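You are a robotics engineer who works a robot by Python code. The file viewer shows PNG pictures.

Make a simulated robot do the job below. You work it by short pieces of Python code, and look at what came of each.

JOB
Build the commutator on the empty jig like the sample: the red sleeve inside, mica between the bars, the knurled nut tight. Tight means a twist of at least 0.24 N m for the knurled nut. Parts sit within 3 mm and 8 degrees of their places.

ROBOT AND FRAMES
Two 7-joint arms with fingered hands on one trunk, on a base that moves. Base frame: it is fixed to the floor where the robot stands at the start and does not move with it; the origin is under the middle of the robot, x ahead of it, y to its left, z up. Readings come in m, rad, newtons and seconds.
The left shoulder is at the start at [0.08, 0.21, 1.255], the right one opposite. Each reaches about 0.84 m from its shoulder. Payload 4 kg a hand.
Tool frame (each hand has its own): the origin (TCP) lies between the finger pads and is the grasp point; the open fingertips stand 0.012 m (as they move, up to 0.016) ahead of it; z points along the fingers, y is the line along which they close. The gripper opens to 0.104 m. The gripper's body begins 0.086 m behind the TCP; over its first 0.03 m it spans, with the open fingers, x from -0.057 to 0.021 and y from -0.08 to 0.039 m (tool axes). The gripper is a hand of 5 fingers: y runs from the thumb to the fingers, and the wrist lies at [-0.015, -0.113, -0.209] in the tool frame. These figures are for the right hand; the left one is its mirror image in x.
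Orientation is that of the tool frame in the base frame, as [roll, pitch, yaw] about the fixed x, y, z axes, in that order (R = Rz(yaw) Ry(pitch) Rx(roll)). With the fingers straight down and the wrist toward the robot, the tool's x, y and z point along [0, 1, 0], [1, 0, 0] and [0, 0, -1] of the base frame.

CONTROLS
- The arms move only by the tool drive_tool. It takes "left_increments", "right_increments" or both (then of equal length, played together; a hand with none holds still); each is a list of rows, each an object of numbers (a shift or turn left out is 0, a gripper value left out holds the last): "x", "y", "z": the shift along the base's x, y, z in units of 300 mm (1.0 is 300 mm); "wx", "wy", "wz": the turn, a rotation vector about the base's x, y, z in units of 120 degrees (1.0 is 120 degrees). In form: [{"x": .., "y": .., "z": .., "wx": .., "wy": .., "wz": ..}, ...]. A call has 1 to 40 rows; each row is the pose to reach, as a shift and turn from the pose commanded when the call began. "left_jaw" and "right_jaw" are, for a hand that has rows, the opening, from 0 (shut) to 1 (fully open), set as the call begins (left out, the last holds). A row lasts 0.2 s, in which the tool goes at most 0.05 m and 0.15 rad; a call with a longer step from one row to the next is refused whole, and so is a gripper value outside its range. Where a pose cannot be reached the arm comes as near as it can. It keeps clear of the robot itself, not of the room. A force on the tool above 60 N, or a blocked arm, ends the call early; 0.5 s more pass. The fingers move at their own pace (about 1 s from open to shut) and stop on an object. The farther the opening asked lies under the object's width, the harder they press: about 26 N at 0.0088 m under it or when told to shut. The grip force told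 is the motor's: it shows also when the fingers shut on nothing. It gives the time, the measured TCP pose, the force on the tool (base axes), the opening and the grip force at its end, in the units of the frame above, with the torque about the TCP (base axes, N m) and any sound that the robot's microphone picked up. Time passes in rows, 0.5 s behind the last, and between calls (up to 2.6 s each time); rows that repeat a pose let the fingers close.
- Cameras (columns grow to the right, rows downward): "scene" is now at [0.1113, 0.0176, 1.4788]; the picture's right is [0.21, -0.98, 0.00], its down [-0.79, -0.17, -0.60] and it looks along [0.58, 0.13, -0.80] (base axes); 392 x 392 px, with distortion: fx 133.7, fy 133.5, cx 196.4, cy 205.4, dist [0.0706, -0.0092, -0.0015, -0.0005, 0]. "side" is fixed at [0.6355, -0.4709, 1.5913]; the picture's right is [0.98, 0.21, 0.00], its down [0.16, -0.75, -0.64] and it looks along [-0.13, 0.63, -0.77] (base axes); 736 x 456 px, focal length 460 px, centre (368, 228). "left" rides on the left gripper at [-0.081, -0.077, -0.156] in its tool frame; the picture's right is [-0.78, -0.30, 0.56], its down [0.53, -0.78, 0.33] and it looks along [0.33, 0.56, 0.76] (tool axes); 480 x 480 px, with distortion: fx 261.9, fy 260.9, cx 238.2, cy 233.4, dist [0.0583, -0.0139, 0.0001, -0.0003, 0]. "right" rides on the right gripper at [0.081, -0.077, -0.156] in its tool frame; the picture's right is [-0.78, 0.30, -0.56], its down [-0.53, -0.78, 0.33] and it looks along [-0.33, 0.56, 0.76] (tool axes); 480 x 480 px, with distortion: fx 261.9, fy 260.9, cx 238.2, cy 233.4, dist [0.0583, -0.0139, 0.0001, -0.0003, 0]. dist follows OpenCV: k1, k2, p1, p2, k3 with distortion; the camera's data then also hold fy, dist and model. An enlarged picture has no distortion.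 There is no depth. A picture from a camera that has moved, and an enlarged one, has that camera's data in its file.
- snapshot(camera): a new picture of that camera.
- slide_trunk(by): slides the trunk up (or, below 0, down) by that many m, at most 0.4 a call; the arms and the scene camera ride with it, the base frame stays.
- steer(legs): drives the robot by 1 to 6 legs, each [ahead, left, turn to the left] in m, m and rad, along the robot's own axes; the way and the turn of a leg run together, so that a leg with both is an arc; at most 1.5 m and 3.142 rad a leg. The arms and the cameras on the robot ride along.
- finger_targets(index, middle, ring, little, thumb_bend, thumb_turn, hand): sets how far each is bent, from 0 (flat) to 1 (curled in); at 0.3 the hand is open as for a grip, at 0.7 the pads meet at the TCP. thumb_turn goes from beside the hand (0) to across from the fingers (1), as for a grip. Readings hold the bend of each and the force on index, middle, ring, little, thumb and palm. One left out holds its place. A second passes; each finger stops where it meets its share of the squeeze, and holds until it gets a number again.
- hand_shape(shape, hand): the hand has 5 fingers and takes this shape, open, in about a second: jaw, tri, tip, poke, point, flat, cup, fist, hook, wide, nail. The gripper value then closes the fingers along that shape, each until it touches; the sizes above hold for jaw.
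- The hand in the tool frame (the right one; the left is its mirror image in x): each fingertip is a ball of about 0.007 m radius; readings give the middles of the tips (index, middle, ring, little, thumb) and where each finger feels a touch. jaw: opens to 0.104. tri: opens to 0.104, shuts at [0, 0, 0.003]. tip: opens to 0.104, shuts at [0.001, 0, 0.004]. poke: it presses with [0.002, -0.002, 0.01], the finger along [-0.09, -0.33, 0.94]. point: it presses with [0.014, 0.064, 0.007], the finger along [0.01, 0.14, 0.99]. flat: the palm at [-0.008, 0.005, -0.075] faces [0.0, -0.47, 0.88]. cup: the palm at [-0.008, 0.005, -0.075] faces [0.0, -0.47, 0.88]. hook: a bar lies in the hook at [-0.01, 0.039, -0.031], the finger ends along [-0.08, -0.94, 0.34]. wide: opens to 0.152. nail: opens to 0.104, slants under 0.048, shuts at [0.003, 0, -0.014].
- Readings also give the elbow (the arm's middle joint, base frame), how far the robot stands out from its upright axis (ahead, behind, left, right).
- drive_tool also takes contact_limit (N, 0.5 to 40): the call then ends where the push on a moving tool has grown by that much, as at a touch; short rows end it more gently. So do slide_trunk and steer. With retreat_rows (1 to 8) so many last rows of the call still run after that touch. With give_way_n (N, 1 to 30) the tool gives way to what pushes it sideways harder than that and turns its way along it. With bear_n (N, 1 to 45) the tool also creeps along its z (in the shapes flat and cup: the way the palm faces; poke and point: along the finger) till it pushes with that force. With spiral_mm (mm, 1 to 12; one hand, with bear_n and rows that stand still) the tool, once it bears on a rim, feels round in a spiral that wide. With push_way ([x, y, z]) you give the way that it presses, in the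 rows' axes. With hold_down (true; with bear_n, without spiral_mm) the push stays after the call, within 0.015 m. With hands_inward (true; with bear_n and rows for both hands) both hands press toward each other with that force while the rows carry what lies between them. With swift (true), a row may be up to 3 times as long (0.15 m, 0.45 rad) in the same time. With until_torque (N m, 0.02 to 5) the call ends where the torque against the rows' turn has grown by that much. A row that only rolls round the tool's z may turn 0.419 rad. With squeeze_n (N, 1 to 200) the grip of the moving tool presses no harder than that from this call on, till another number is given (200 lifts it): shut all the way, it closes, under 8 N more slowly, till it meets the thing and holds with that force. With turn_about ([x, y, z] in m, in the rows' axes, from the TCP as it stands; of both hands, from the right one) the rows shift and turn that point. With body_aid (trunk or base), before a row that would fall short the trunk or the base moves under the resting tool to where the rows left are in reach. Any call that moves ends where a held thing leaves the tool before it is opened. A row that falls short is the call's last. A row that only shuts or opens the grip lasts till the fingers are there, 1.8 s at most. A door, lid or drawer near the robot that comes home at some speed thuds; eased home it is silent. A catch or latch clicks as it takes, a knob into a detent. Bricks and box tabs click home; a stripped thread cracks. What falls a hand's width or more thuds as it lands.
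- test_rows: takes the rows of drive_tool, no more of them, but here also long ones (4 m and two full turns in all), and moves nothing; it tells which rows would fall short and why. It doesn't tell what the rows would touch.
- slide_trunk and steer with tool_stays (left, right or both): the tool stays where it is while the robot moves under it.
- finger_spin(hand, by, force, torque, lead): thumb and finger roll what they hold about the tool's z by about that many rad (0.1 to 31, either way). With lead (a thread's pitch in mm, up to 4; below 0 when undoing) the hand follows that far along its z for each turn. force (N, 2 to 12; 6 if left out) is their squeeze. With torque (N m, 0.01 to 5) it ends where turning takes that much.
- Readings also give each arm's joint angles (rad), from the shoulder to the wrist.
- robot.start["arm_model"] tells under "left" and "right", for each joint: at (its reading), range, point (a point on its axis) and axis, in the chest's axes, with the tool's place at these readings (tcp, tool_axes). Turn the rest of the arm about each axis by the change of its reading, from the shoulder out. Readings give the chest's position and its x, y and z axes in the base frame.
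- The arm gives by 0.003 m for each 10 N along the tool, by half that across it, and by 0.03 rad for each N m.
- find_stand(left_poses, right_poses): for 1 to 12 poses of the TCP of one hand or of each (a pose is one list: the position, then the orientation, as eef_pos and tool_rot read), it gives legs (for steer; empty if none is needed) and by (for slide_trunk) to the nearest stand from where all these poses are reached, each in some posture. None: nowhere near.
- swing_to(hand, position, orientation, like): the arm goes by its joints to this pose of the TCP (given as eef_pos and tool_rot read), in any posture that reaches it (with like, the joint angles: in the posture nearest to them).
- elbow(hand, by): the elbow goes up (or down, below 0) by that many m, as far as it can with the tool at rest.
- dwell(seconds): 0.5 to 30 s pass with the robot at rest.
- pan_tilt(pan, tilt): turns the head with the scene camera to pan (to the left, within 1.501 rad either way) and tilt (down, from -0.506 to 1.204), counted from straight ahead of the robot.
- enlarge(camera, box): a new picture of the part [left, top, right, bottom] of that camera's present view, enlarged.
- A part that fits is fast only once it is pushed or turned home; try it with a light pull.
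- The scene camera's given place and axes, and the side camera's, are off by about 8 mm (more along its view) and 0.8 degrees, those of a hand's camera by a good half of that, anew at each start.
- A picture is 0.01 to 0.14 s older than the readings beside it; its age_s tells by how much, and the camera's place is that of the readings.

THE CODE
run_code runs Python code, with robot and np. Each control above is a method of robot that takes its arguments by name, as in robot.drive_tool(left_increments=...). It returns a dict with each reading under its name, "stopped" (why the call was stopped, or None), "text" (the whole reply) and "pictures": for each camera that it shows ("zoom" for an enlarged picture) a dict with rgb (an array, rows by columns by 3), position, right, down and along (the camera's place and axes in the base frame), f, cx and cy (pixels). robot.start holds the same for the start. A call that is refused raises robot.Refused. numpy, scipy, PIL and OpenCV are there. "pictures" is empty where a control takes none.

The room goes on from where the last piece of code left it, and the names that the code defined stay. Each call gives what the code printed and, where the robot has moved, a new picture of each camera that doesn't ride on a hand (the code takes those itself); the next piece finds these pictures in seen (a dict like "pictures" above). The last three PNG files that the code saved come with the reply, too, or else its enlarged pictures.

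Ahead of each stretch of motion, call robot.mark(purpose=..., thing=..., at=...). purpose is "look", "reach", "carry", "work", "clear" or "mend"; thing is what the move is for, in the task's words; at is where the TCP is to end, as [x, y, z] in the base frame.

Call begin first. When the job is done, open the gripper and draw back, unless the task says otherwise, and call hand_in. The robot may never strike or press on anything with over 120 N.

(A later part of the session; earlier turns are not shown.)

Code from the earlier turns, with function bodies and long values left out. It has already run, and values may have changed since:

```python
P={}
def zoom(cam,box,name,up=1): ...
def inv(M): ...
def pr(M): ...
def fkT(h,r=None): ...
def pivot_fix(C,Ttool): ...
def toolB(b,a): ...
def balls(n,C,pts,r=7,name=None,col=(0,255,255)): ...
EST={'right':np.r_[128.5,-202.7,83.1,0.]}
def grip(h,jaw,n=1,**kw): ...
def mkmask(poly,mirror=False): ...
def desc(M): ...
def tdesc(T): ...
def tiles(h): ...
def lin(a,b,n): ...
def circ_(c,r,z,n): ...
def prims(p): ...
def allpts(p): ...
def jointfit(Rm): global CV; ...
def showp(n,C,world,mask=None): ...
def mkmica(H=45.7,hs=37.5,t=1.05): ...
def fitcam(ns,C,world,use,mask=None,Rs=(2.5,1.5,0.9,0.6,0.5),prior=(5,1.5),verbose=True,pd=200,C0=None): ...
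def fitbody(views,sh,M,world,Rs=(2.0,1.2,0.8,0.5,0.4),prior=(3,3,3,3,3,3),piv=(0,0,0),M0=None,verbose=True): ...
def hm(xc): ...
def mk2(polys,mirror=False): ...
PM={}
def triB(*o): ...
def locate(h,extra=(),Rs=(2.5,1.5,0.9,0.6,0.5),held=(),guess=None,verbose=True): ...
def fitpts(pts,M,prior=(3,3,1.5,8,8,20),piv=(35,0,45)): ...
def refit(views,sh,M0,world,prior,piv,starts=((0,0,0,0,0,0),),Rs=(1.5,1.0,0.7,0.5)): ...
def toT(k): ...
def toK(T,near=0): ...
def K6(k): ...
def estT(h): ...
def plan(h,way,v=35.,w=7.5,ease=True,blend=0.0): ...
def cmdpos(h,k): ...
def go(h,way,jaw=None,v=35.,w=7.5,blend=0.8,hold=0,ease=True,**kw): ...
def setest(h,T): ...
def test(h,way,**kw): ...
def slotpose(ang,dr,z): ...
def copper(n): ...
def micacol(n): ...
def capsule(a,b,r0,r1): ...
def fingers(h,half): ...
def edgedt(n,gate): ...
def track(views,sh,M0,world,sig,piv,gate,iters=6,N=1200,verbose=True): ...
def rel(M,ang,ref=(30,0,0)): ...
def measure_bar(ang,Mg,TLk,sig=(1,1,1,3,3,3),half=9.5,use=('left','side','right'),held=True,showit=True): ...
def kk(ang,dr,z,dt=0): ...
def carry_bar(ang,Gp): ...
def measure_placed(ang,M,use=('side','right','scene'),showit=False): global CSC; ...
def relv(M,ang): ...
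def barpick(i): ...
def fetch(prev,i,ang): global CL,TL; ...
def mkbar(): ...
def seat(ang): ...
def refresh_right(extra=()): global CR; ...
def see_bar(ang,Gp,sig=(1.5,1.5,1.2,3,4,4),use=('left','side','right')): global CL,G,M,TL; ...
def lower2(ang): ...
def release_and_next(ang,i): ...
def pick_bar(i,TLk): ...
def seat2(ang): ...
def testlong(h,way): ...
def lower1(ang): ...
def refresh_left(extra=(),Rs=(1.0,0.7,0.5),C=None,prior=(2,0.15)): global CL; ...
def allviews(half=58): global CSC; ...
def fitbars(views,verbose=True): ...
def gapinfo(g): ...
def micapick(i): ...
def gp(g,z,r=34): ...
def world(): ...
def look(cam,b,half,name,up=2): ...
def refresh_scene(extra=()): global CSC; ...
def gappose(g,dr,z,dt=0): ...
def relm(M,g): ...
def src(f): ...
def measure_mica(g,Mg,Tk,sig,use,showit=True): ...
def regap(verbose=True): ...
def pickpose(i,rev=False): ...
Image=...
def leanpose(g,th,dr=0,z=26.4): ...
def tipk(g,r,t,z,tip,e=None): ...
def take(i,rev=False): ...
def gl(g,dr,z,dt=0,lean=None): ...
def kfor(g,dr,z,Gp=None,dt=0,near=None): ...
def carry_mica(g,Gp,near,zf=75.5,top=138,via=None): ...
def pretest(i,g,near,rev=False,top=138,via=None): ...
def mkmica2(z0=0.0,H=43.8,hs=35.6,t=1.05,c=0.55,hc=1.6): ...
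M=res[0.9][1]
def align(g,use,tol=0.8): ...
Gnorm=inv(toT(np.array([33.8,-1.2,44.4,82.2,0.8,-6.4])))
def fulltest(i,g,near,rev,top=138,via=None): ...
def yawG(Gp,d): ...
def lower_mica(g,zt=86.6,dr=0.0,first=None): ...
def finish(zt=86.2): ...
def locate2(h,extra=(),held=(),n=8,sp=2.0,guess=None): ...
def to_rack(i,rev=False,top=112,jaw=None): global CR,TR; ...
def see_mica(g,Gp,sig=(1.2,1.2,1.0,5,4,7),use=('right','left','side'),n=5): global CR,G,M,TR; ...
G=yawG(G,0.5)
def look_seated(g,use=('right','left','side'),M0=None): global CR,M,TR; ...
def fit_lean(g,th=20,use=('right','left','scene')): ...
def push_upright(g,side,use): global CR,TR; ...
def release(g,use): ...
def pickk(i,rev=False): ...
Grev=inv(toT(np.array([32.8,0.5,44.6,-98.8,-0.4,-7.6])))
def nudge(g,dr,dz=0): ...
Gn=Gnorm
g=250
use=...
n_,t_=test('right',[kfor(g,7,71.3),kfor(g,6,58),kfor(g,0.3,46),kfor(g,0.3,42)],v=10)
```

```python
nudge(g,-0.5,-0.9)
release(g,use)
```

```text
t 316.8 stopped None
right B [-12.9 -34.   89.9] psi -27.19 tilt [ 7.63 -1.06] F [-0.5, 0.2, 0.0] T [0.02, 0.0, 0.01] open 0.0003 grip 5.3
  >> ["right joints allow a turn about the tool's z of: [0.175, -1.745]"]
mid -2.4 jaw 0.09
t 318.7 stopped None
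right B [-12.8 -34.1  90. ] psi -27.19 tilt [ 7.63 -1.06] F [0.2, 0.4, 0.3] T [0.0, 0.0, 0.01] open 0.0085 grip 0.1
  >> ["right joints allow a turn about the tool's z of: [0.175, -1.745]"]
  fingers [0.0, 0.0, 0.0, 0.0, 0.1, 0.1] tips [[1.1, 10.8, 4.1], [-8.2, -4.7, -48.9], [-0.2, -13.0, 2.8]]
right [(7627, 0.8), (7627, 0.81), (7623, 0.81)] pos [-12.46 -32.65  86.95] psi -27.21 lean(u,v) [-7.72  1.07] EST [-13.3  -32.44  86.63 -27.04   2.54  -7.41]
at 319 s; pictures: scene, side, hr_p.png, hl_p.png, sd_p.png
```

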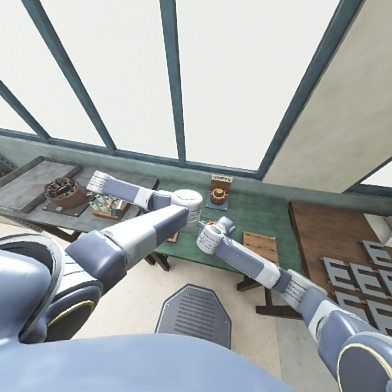

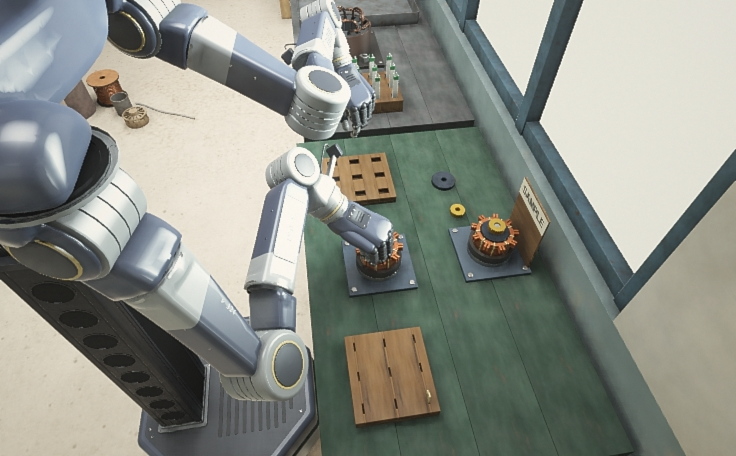

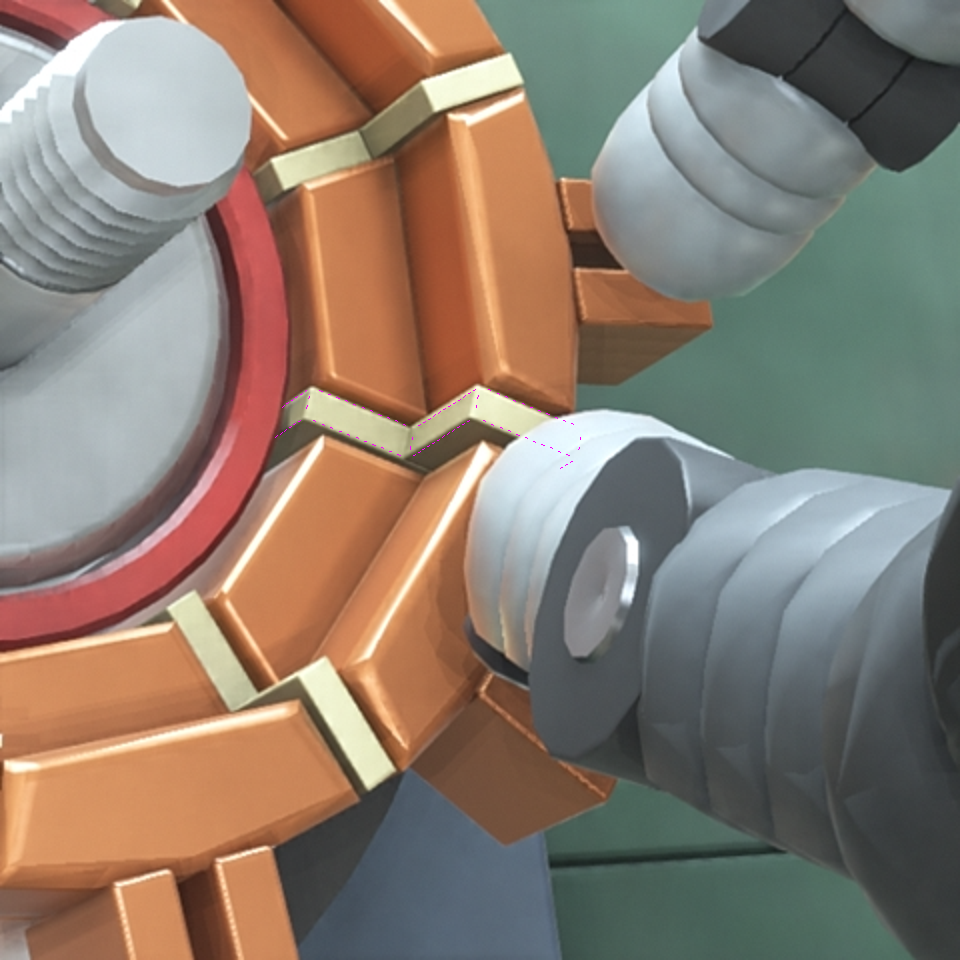

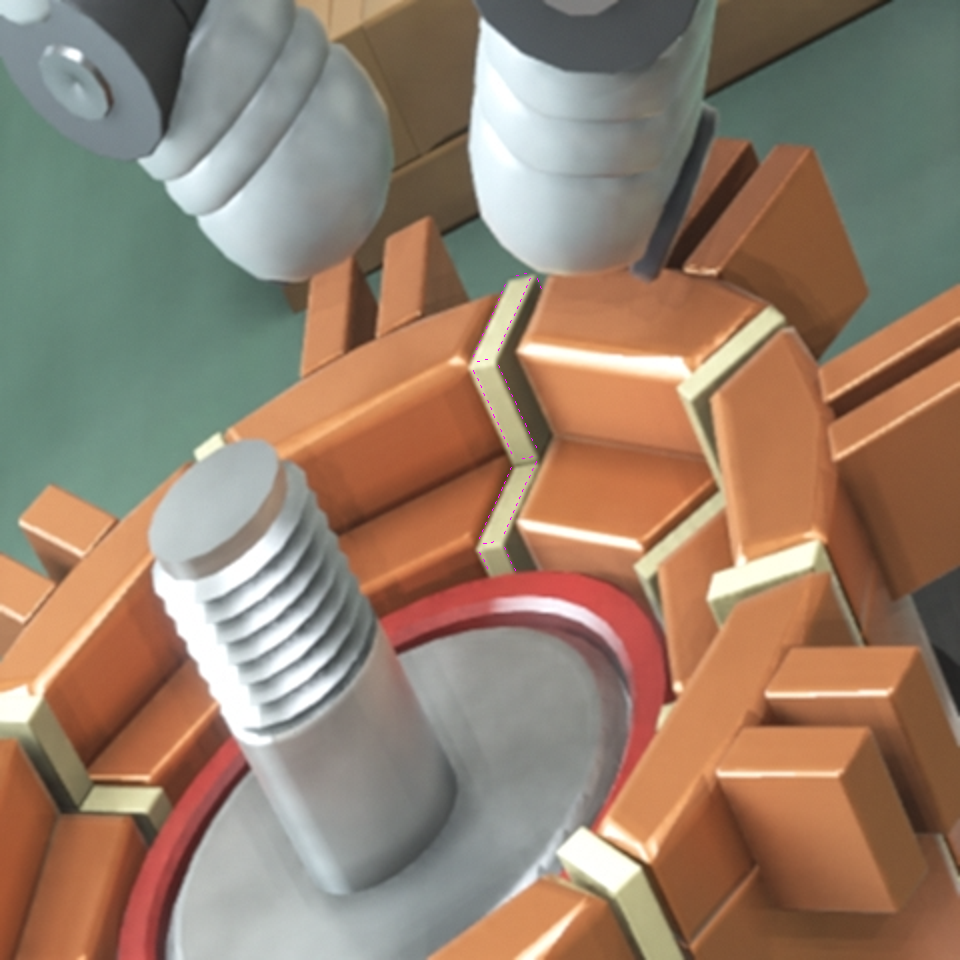

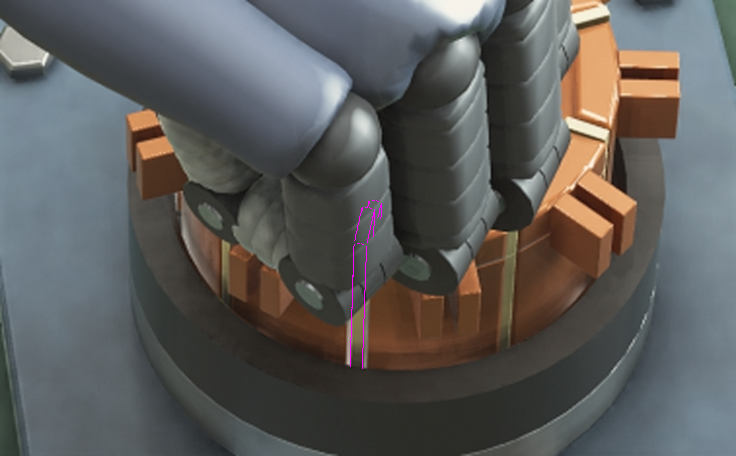

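```python
PM[250]=gappose(250,0,26.4)
Gn=Gnorm;okn=fulltest(8,90,172,False,top=138,via=(55,-110))
Gn=Grev;okr=fulltest(8,90,-8,True,top=138,via=(55,-110))
Gn=Gnorm
print(kfor(90,7,75,Gn,near=172).round(1))
```

```text
8 90 25 every row is in reach
8 90 35 right hand would fall short: row 34, 35 (row 34: the arm would meet the other arm; short by 0.02 m and 0.175 rad; the last pose is in reach with the trunk moved by 0.05 m; with body_aid the robot looks for a place from which the rows are in reach)
[  1.3  42.7 119.2 172.7   3.3  -6.1]
at 319 s; pictures: scene, side
```

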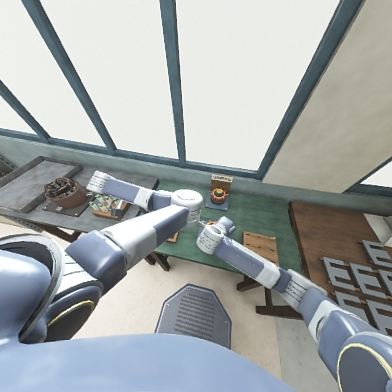

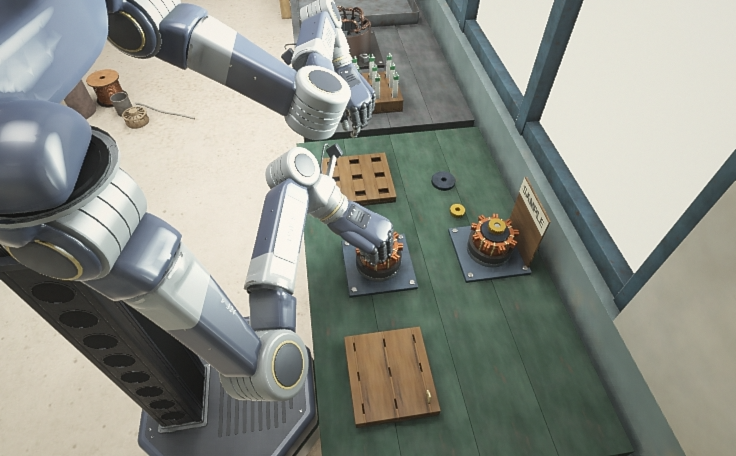

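```python
to_rack(8,False,top=116)
```

```text
t 322.2 stopped None
right B [  33.9 -296.9   72. ] psi -6.93 tilt [ 7.13 -0.81] F [-0.1, 0.2, 0.1] T [0.0, 0.01, 0.01] open 0.0085 grip 0.0
  >> ["right joints allow a turn about the tool's z of: [1.571, -0.698]"]
right [(763, 0.32), (676, 0.34), (678, 0.35), (577, 0.28)] pos [  33.07 -295.79   71.62] psi -6.96 lean(u,v) [-7.21  0.84] EST [  32.65 -297.7    70.     -7.      0.     -7.  ]
at 322 s; pictures: scene, side, hr_p.png
```

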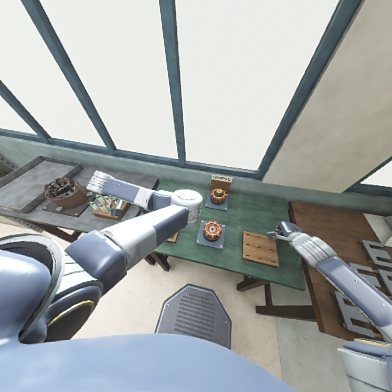

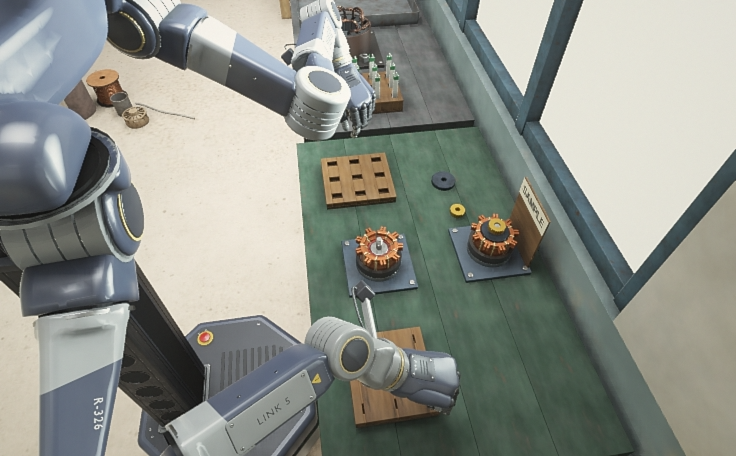

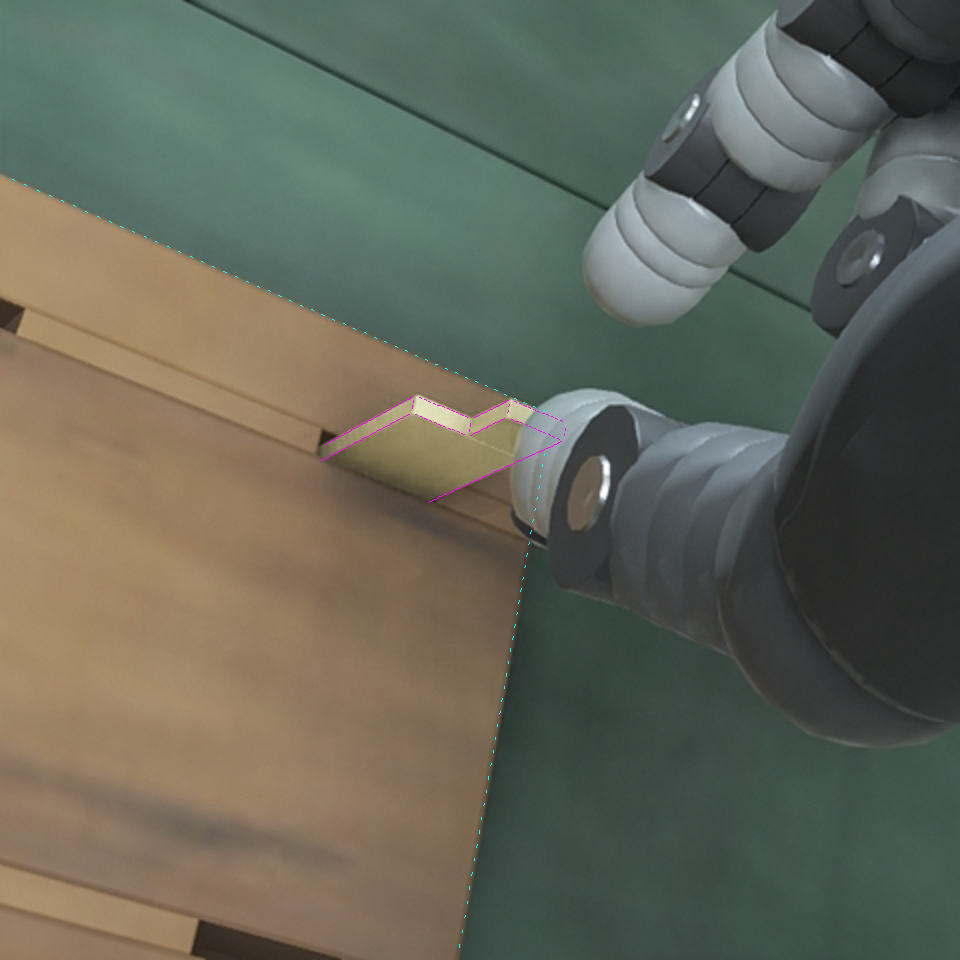

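```python
g=90
Gn=inv(toT(np.array([33.2,-1.2,44.4,82.2,0.5,-7.0])))
if pretest(8,g,172,False,top=140,via=(55,-120)):
    take(8);carry_mica(g,Gn,172,top=140,via=(55,-120),zf=76)
    use=('right','left','scene')
    see_mica(g,Gn,sig=(1.3,1.3,1,3,3,4),use=use,n=8)
```

```text
28 every row is in reach
t 323.6 stopped None
right B [  32.7 -299.1   49.1] psi -6.97 tilt [ 6.71 -0.94] F [1.8, 0.3, -0.5] T [0.01, -0.01, 0.01] open 0.0155 grip 0.1
  >> ["right joints allow a turn about the tool's z of: [1.745, -0.873]"]
t 325.1 stopped None
right B [  32.6 -298.9   49.3] psi -6.97 tilt [ 6.71 -0.94] F [-0.7, 0.8, 0.6] T [-0.01, 0.0, 0.01] open 0.0 grip 4.8
  >> ["right joints allow a turn about the tool's z of: [1.745, -0.873]"]
  fingers [5.5, 0.0, 0.1, 0.0, 5.4, 0.0] tips [[1.9, 5.3, 4.2], [-9.3, -3.6, -52.2], [0.5, -8.1, 2.4]]
t 332.5 stopped None
right B [  0.4  39.1 119.5] psi 172.93 tilt [-6.86 -2.23] F [0.1, 0.9, -0.1] T [0.0, 0.01, -0.02] open 0.0 grip 4.8
  >> ["right joints allow a turn about the tool's z of: [1.745, -0.698]"]
right [(6041, 0.96), (5741, 0.99), (2883, 1.4), (2777, 1.4)] pos [  2.58  38.68 118.44] psi 172.81 lean(u,v) [6.97 2.25] EST [  1.28  42.15 120.22 172.69   2.98  -6.66]
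 left cam moved [0.05 0.43 0.05]
 scene cam moved [ 1.14  1.16 -3.56]
 track [-0.56  0.25 -0.21 -0.33 -0.51  0.71] cost 188.0 of 562
 body n [189, 163, 131] med 0.63 change [-0.69 -0.1   0.05 -0.07 -0.78 -0.75]
MICA dr,dt,z,yaw,lean r,t [ 3.28 -1.36 74.24 -0.44  1.83  0.06]
 G [33.96 -1.11 44.35 82.9   1.28 -6.96] fingers [5.6, 0.0, 0.0, 0.0, 5.5, 0.0]
at 332 s; pictures: scene, side, hr_p.png, hl_p.png, sc_p.png
```

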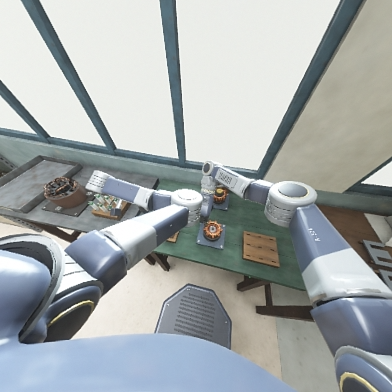

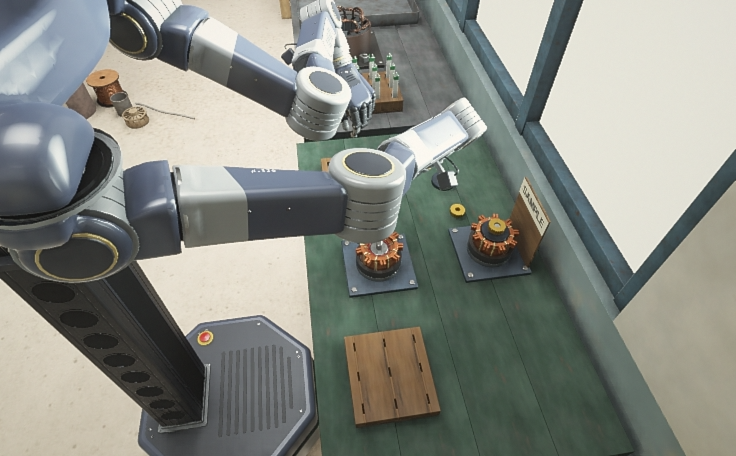

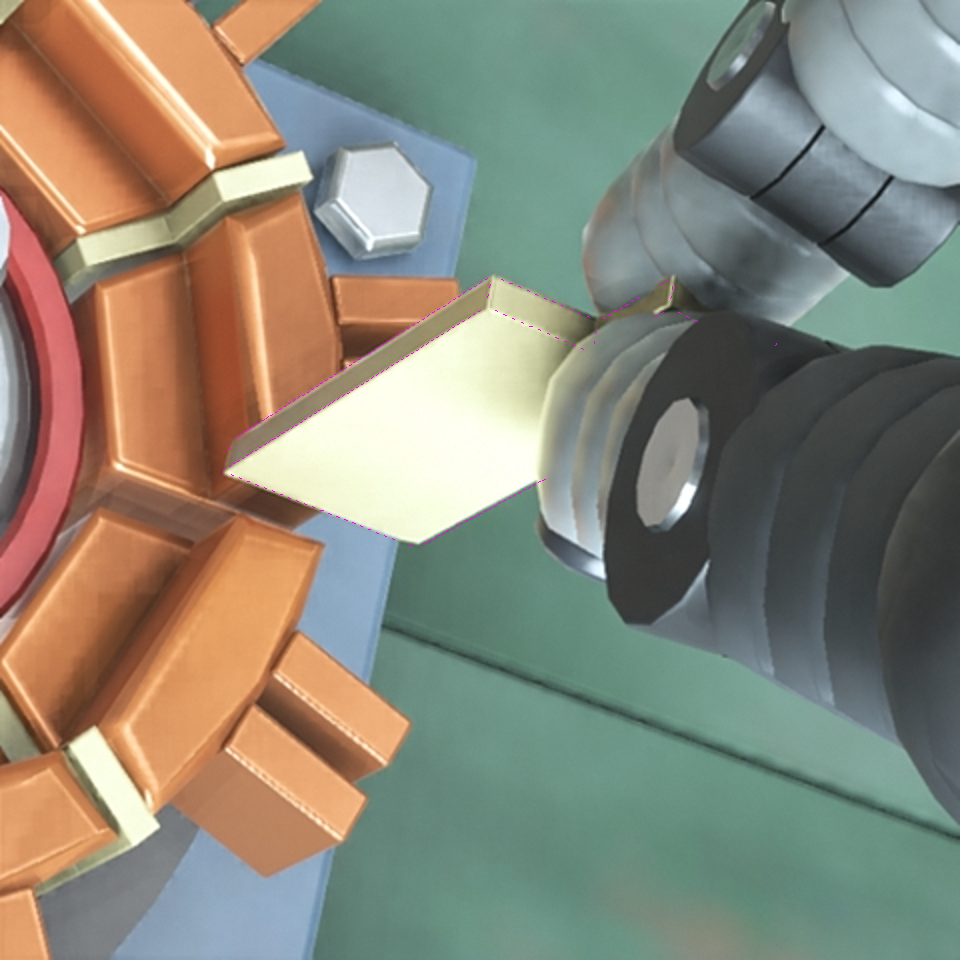

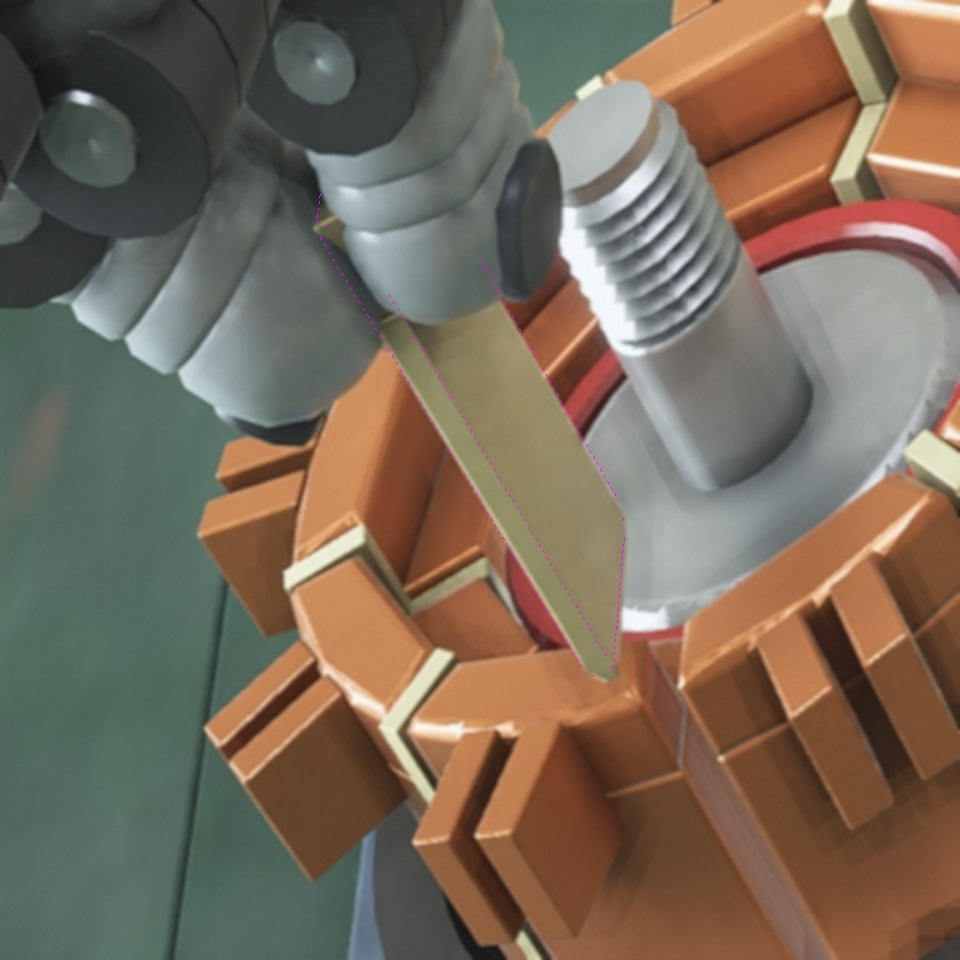

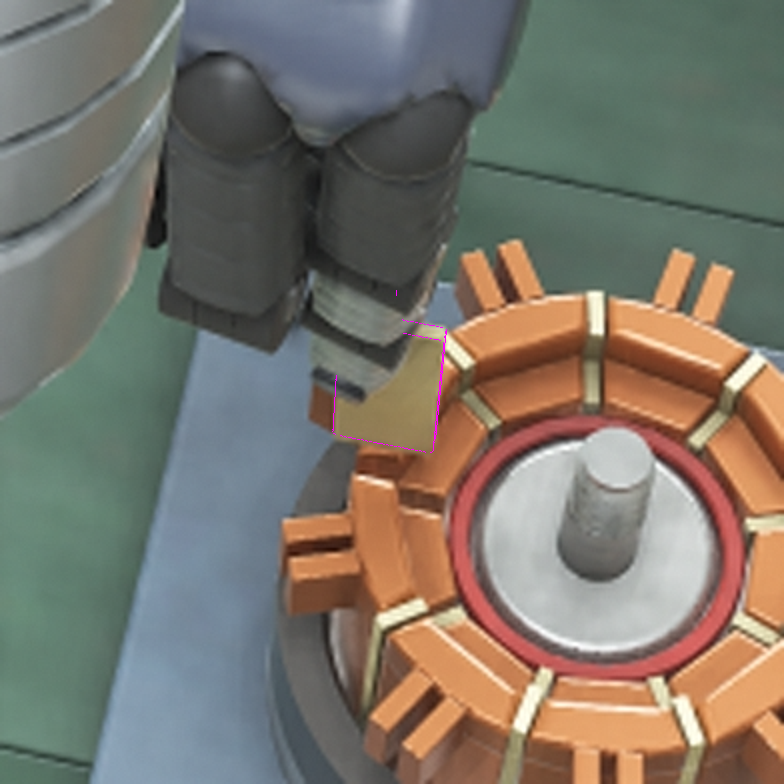

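```python
go('right',[kfor(g,4.5,71.3)],v=4,w=3,hold=1)
see_mica(g,G,sig=(0.6,0.6,0.6,1.5,1.5,2),use=use)
r=relm(M,g)
if abs(r[1])<1.3:
    zf=40+87.0-kfor(g,0,40)[2]
    go('right',[kfor(g,4.5,min(r[2]-0.4,71.3)),kfor(g,4.5,68.5),kfor(g,4.3,65),kfor(g,3.8,58),kfor(g,0.3,zf+4),kfor(g,0.3,zf)],v=3.6,w=1.5,blend=0.4,contact_limit=3)
    see_mica(g,G,sig=(0.6,0.6,0.6,1.0,1.0,1.5),use=use)
```

```text
t 333.4 stopped None
right B [  0.6  42.2 116.8] psi 173.22 tilt [-6.69 -2.92] F [-0.5, -0.9, 0.5] T [-0.02, 0.03, 0.03] open 0.0 grip 4.7
  >> ["right joints allow a turn about the tool's z of: [1.745, -0.698]"]
right [(3650, 1.04), (3649, 1.04), (3645, 1.04), (1899, 1.4)] pos [  1.98  40.32 115.92] psi 173.22 lean(u,v) [6.87 2.84] EST [  1.21  40.4  115.43 173.4    3.77  -6.65]
 left cam moved [-0.04 -0.12 -0.14]
 scene cam moved [-0.04  0.02 -0.03]
 track [-0.03  0.03  0.09 -0.04 -0.19  0.29] cost 197.0 of 571
 body n [189, 156, 122] med 0.54 change [-0.03 -0.01  0.01 -0.02 -0.01  0.28]
MICA dr,dt,z,yaw,lean r,t [ 4.49 -0.94 71.78  0.3   2.36  0.17]
 G [33.98 -1.1  44.34 82.63  1.29 -6.98] fingers [5.5, 0.0, 0.1, 0.1, 5.5, 0.0]
t 335.9 stopped None
right B [-0.4 38.5 88. ] psi 172.74 tilt [-6.89 -2.9 ] F [0.6, -0.9, 0.2] T [0.0, 0.01, 0.01] open 0.0 grip 5.1
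  >> ["right joints allow a turn about the tool's z of: [1.745, -0.698]"]
right [(5560, 0.94), (5556, 0.94), (5556, 0.94), (5555, 0.94)] pos [ 1.85 35.92 87.18] psi 172.70 lean(u,v) [7.02 2.86] EST [  1.25  36.23  87.   173.12   3.78  -6.66]
 left cam moved [-0.06  0.08  0.15]
 scene cam moved [ 0.03 -0.07 -0.1 ]
 track [-0.1   0.25  0.19  0.07  0.21  0.01] cost 183.0 of 383
 body n [108, 122, 93] med 0.75 change [-0.24  0.16  0.32  0.36 -0.32 -0.36]
MICA dr,dt,z,yaw,lean r,t [ 0.04 -0.17 43.34 -0.57  2.12 -0.33]
 G [34.26 -1.23 44.03 82.97  1.57 -6.58] fingers [5.8, 0.1, 0.0, 0.1, 5.7, 0.0]
at 336 s; pictures: scene, side, hr_p.png, hl_p.png, sc_p.png
```

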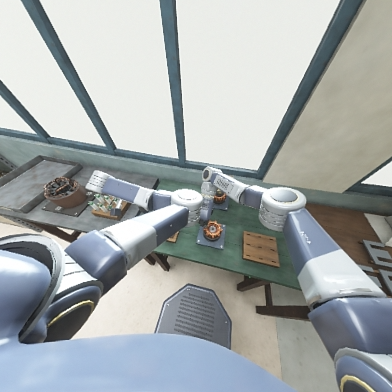

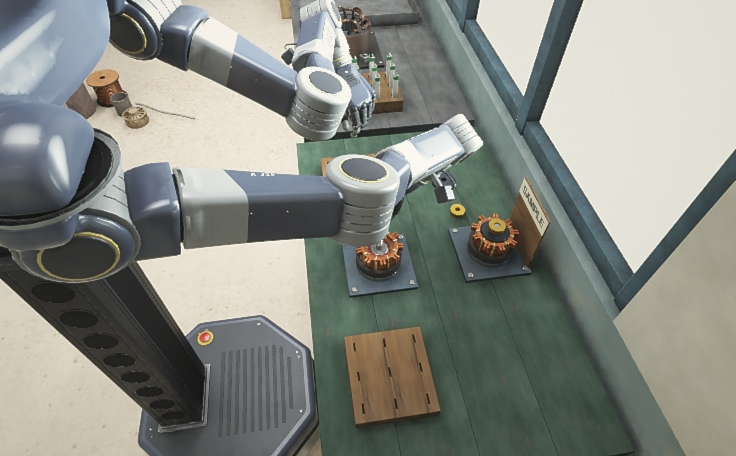

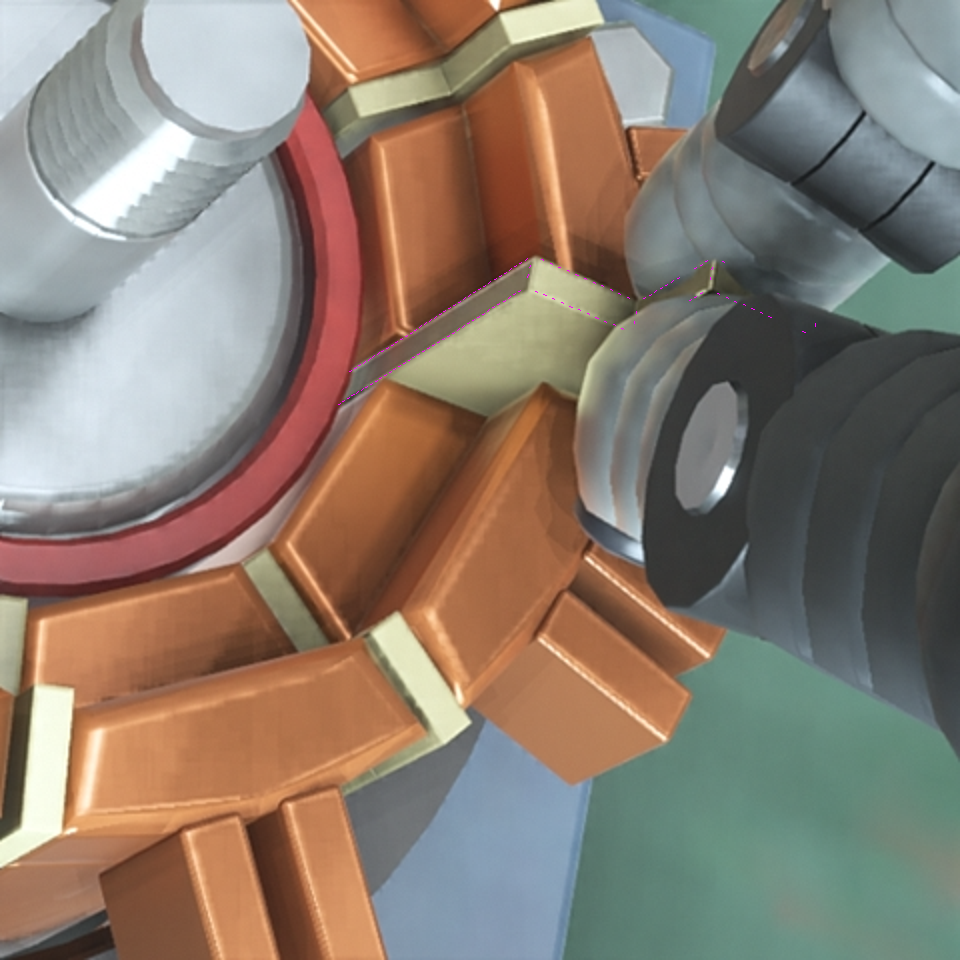

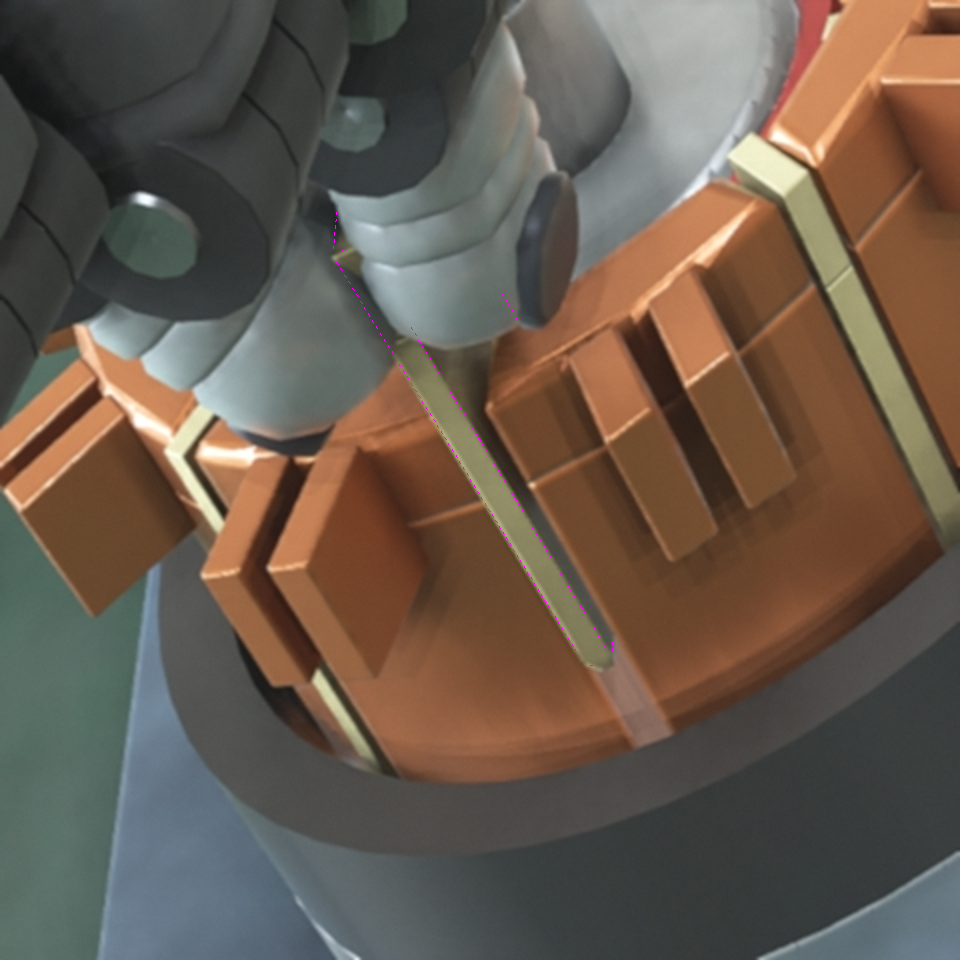

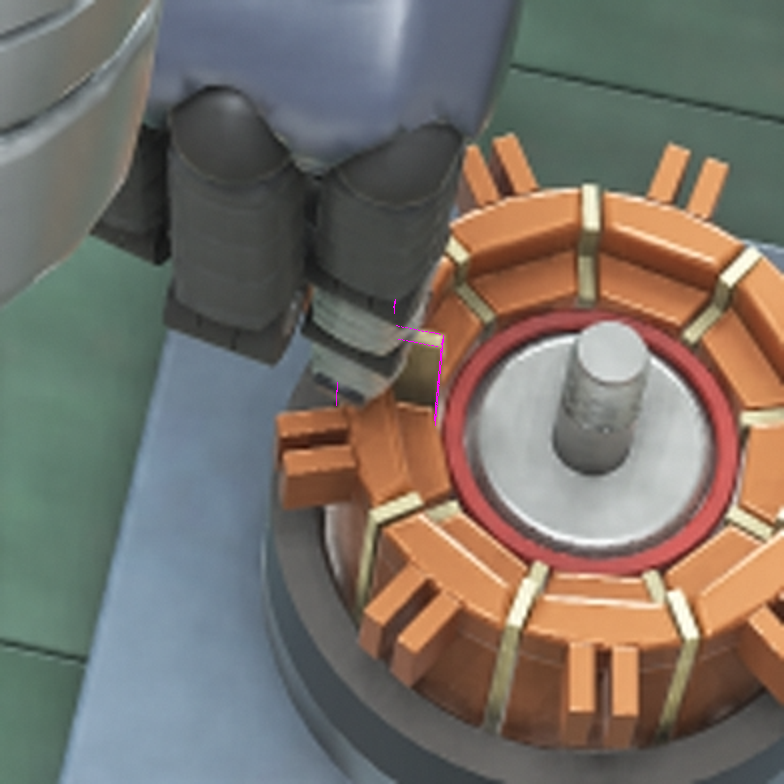

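```python
release(g,use)
```

```text
mid -0.8 jaw 0.06
t 337.9 stopped None
right B [-0.3 38.6 88.1] psi 172.75 tilt [-6.78 -2.91] F [-1.1, -0.4, 0.3] T [-0.02, 0.02, -0.02] open 0.0067 grip 0.1
  >> ["right joints allow a turn about the tool's z of: [1.745, -0.698]"]
  fingers [0.0, 0.1, 0.0, 0.1, 0.0, 0.0] tips [[1.3, 11.0, 3.8], [-8.6, -4.5, -47.2], [0.5, -10.1, 2.9]]
right [(5582, 0.96), (5581, 0.96), (5578, 0.96)] pos [ 1.69 36.13 87.22] psi 172.73 lean(u,v) [7.01 2.85] EST [  1.85  35.92  87.18 172.91   3.72  -6.63]
at 338 s; pictures: scene, side, hr_p.png, hl_p.png, sc_p.png
```

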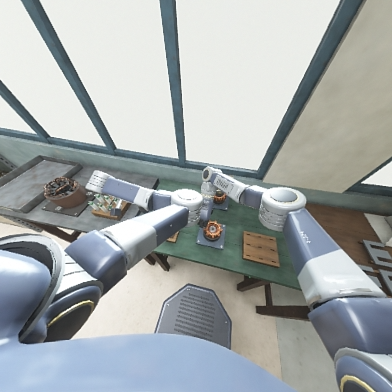

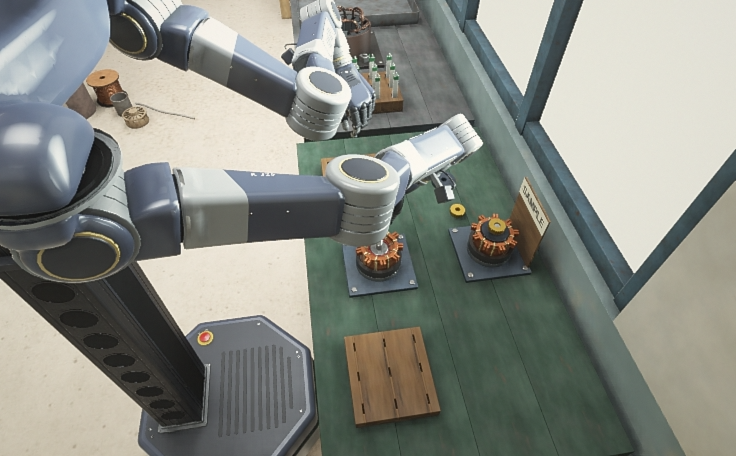

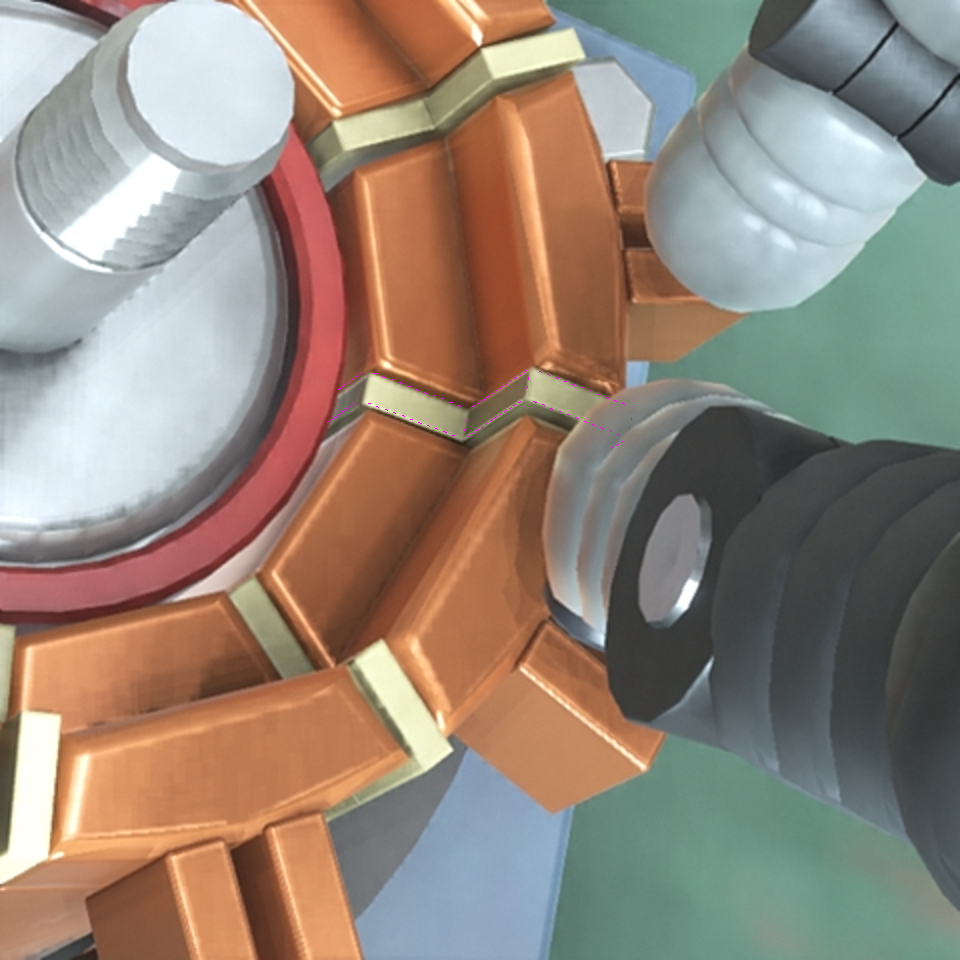

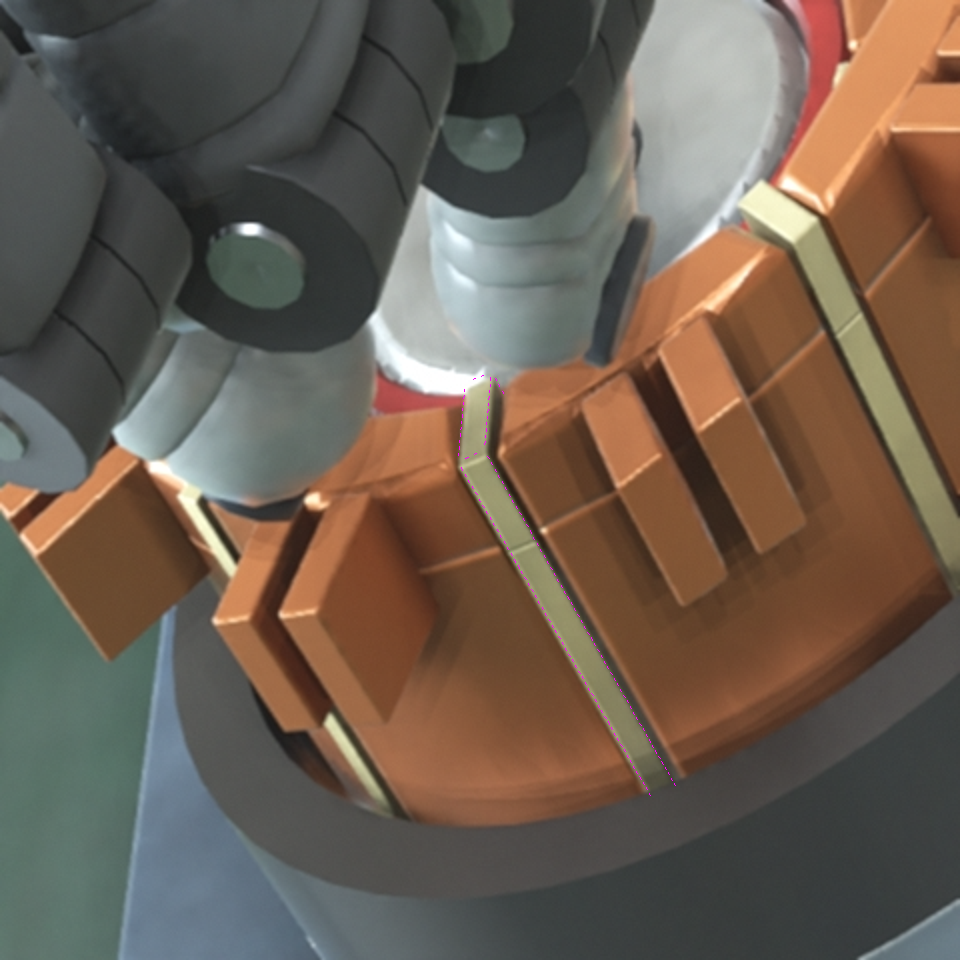

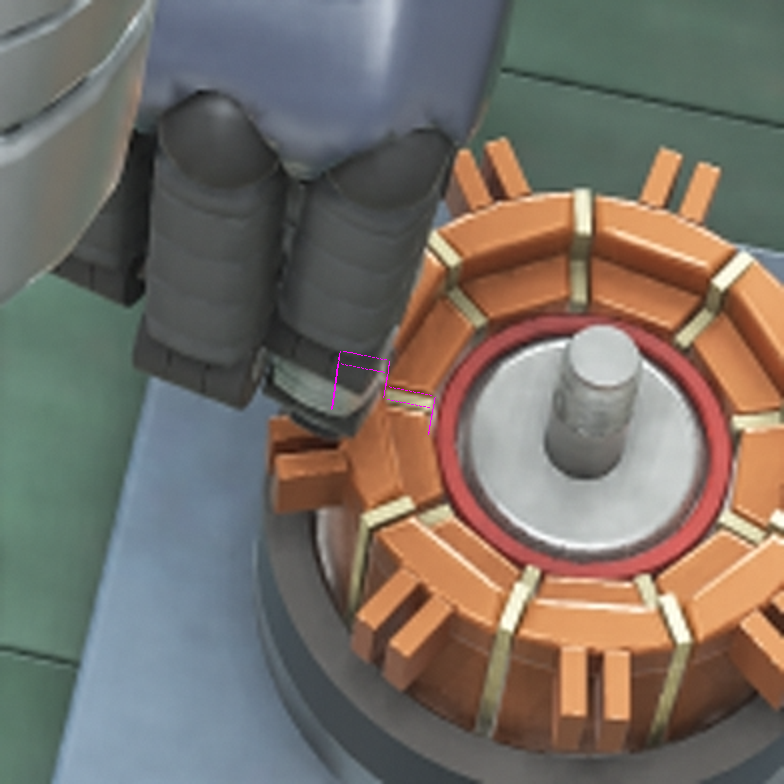

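```python
PM[90]=gappose(90,0,26.4)
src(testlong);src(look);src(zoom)
e=EST['right']
for psi in (60,80,100,120):
    way=[np.r_[e[:2],125,e[3:]],[100,130,125,(psi+172)/2,0,0],[197,219,60,psi,0,0],[197,219,10,psi,0,0],[197,219,120,psi,0,0],[0,0,130,psi,0,0],[0,0,80,psi,0,0]]
    print(psi,testlong('right',way))
```

```text
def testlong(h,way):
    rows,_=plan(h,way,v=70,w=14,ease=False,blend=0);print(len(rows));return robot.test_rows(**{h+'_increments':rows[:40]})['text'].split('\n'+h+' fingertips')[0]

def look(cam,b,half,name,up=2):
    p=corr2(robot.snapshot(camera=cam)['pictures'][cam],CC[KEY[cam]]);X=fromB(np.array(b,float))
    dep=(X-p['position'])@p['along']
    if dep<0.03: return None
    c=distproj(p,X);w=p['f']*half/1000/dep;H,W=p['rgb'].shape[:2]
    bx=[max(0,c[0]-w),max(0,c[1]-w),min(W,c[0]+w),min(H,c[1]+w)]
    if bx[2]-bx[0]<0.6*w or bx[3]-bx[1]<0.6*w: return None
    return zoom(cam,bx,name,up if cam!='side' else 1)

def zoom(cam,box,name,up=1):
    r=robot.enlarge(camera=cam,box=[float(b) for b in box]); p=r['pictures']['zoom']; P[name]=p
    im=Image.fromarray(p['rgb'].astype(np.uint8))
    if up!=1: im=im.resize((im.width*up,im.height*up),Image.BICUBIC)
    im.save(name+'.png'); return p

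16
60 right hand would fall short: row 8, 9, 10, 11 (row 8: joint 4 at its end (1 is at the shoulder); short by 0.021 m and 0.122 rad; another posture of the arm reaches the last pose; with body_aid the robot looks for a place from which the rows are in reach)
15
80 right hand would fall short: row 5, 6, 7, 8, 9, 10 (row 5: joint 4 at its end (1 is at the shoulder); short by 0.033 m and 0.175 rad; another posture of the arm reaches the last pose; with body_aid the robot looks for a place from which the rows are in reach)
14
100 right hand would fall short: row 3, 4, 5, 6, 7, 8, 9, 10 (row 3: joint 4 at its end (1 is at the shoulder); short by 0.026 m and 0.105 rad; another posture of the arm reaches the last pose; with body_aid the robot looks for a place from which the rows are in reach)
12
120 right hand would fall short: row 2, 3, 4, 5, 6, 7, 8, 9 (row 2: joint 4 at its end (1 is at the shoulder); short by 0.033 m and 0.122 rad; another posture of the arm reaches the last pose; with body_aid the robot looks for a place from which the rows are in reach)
at 338 s; pictures: scene, side
```

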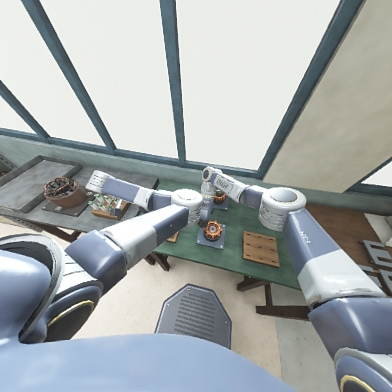

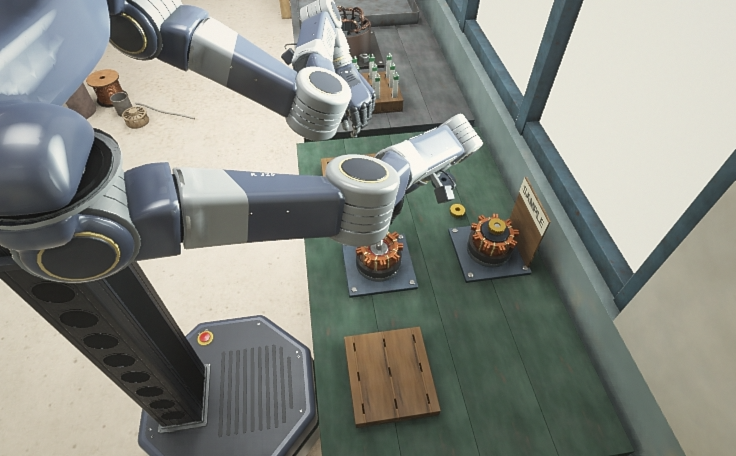

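```python
def save(n,sz=None):
    im=Image.fromarray(P[n]['rgb'])
    if sz: im=im.resize((sz,int(sz*im.size[1]/im.size[0])),Image.BICUBIC)
    im.save(n+'.png')
for cam,b,hf,n in [('side',[238.8,0,75],50,'sd_s'),('side',[200,160,5],85,'sd_c'),('left',[238.8,0,75],50,'hl_s'),('left',[200,165,5],85,'hl_c'),('right',[200,165,5],85,'hr_c')]:
    r=look(cam,b,hf,n);print(n,r is not None)
    if r is not None: save(n,900)
```

```text
sd_s True
sd_c True
hl_s True
hl_c True
hr_c False
at 338 s; pictures: sd_c.png, hl_s.png, hl_c.png
```

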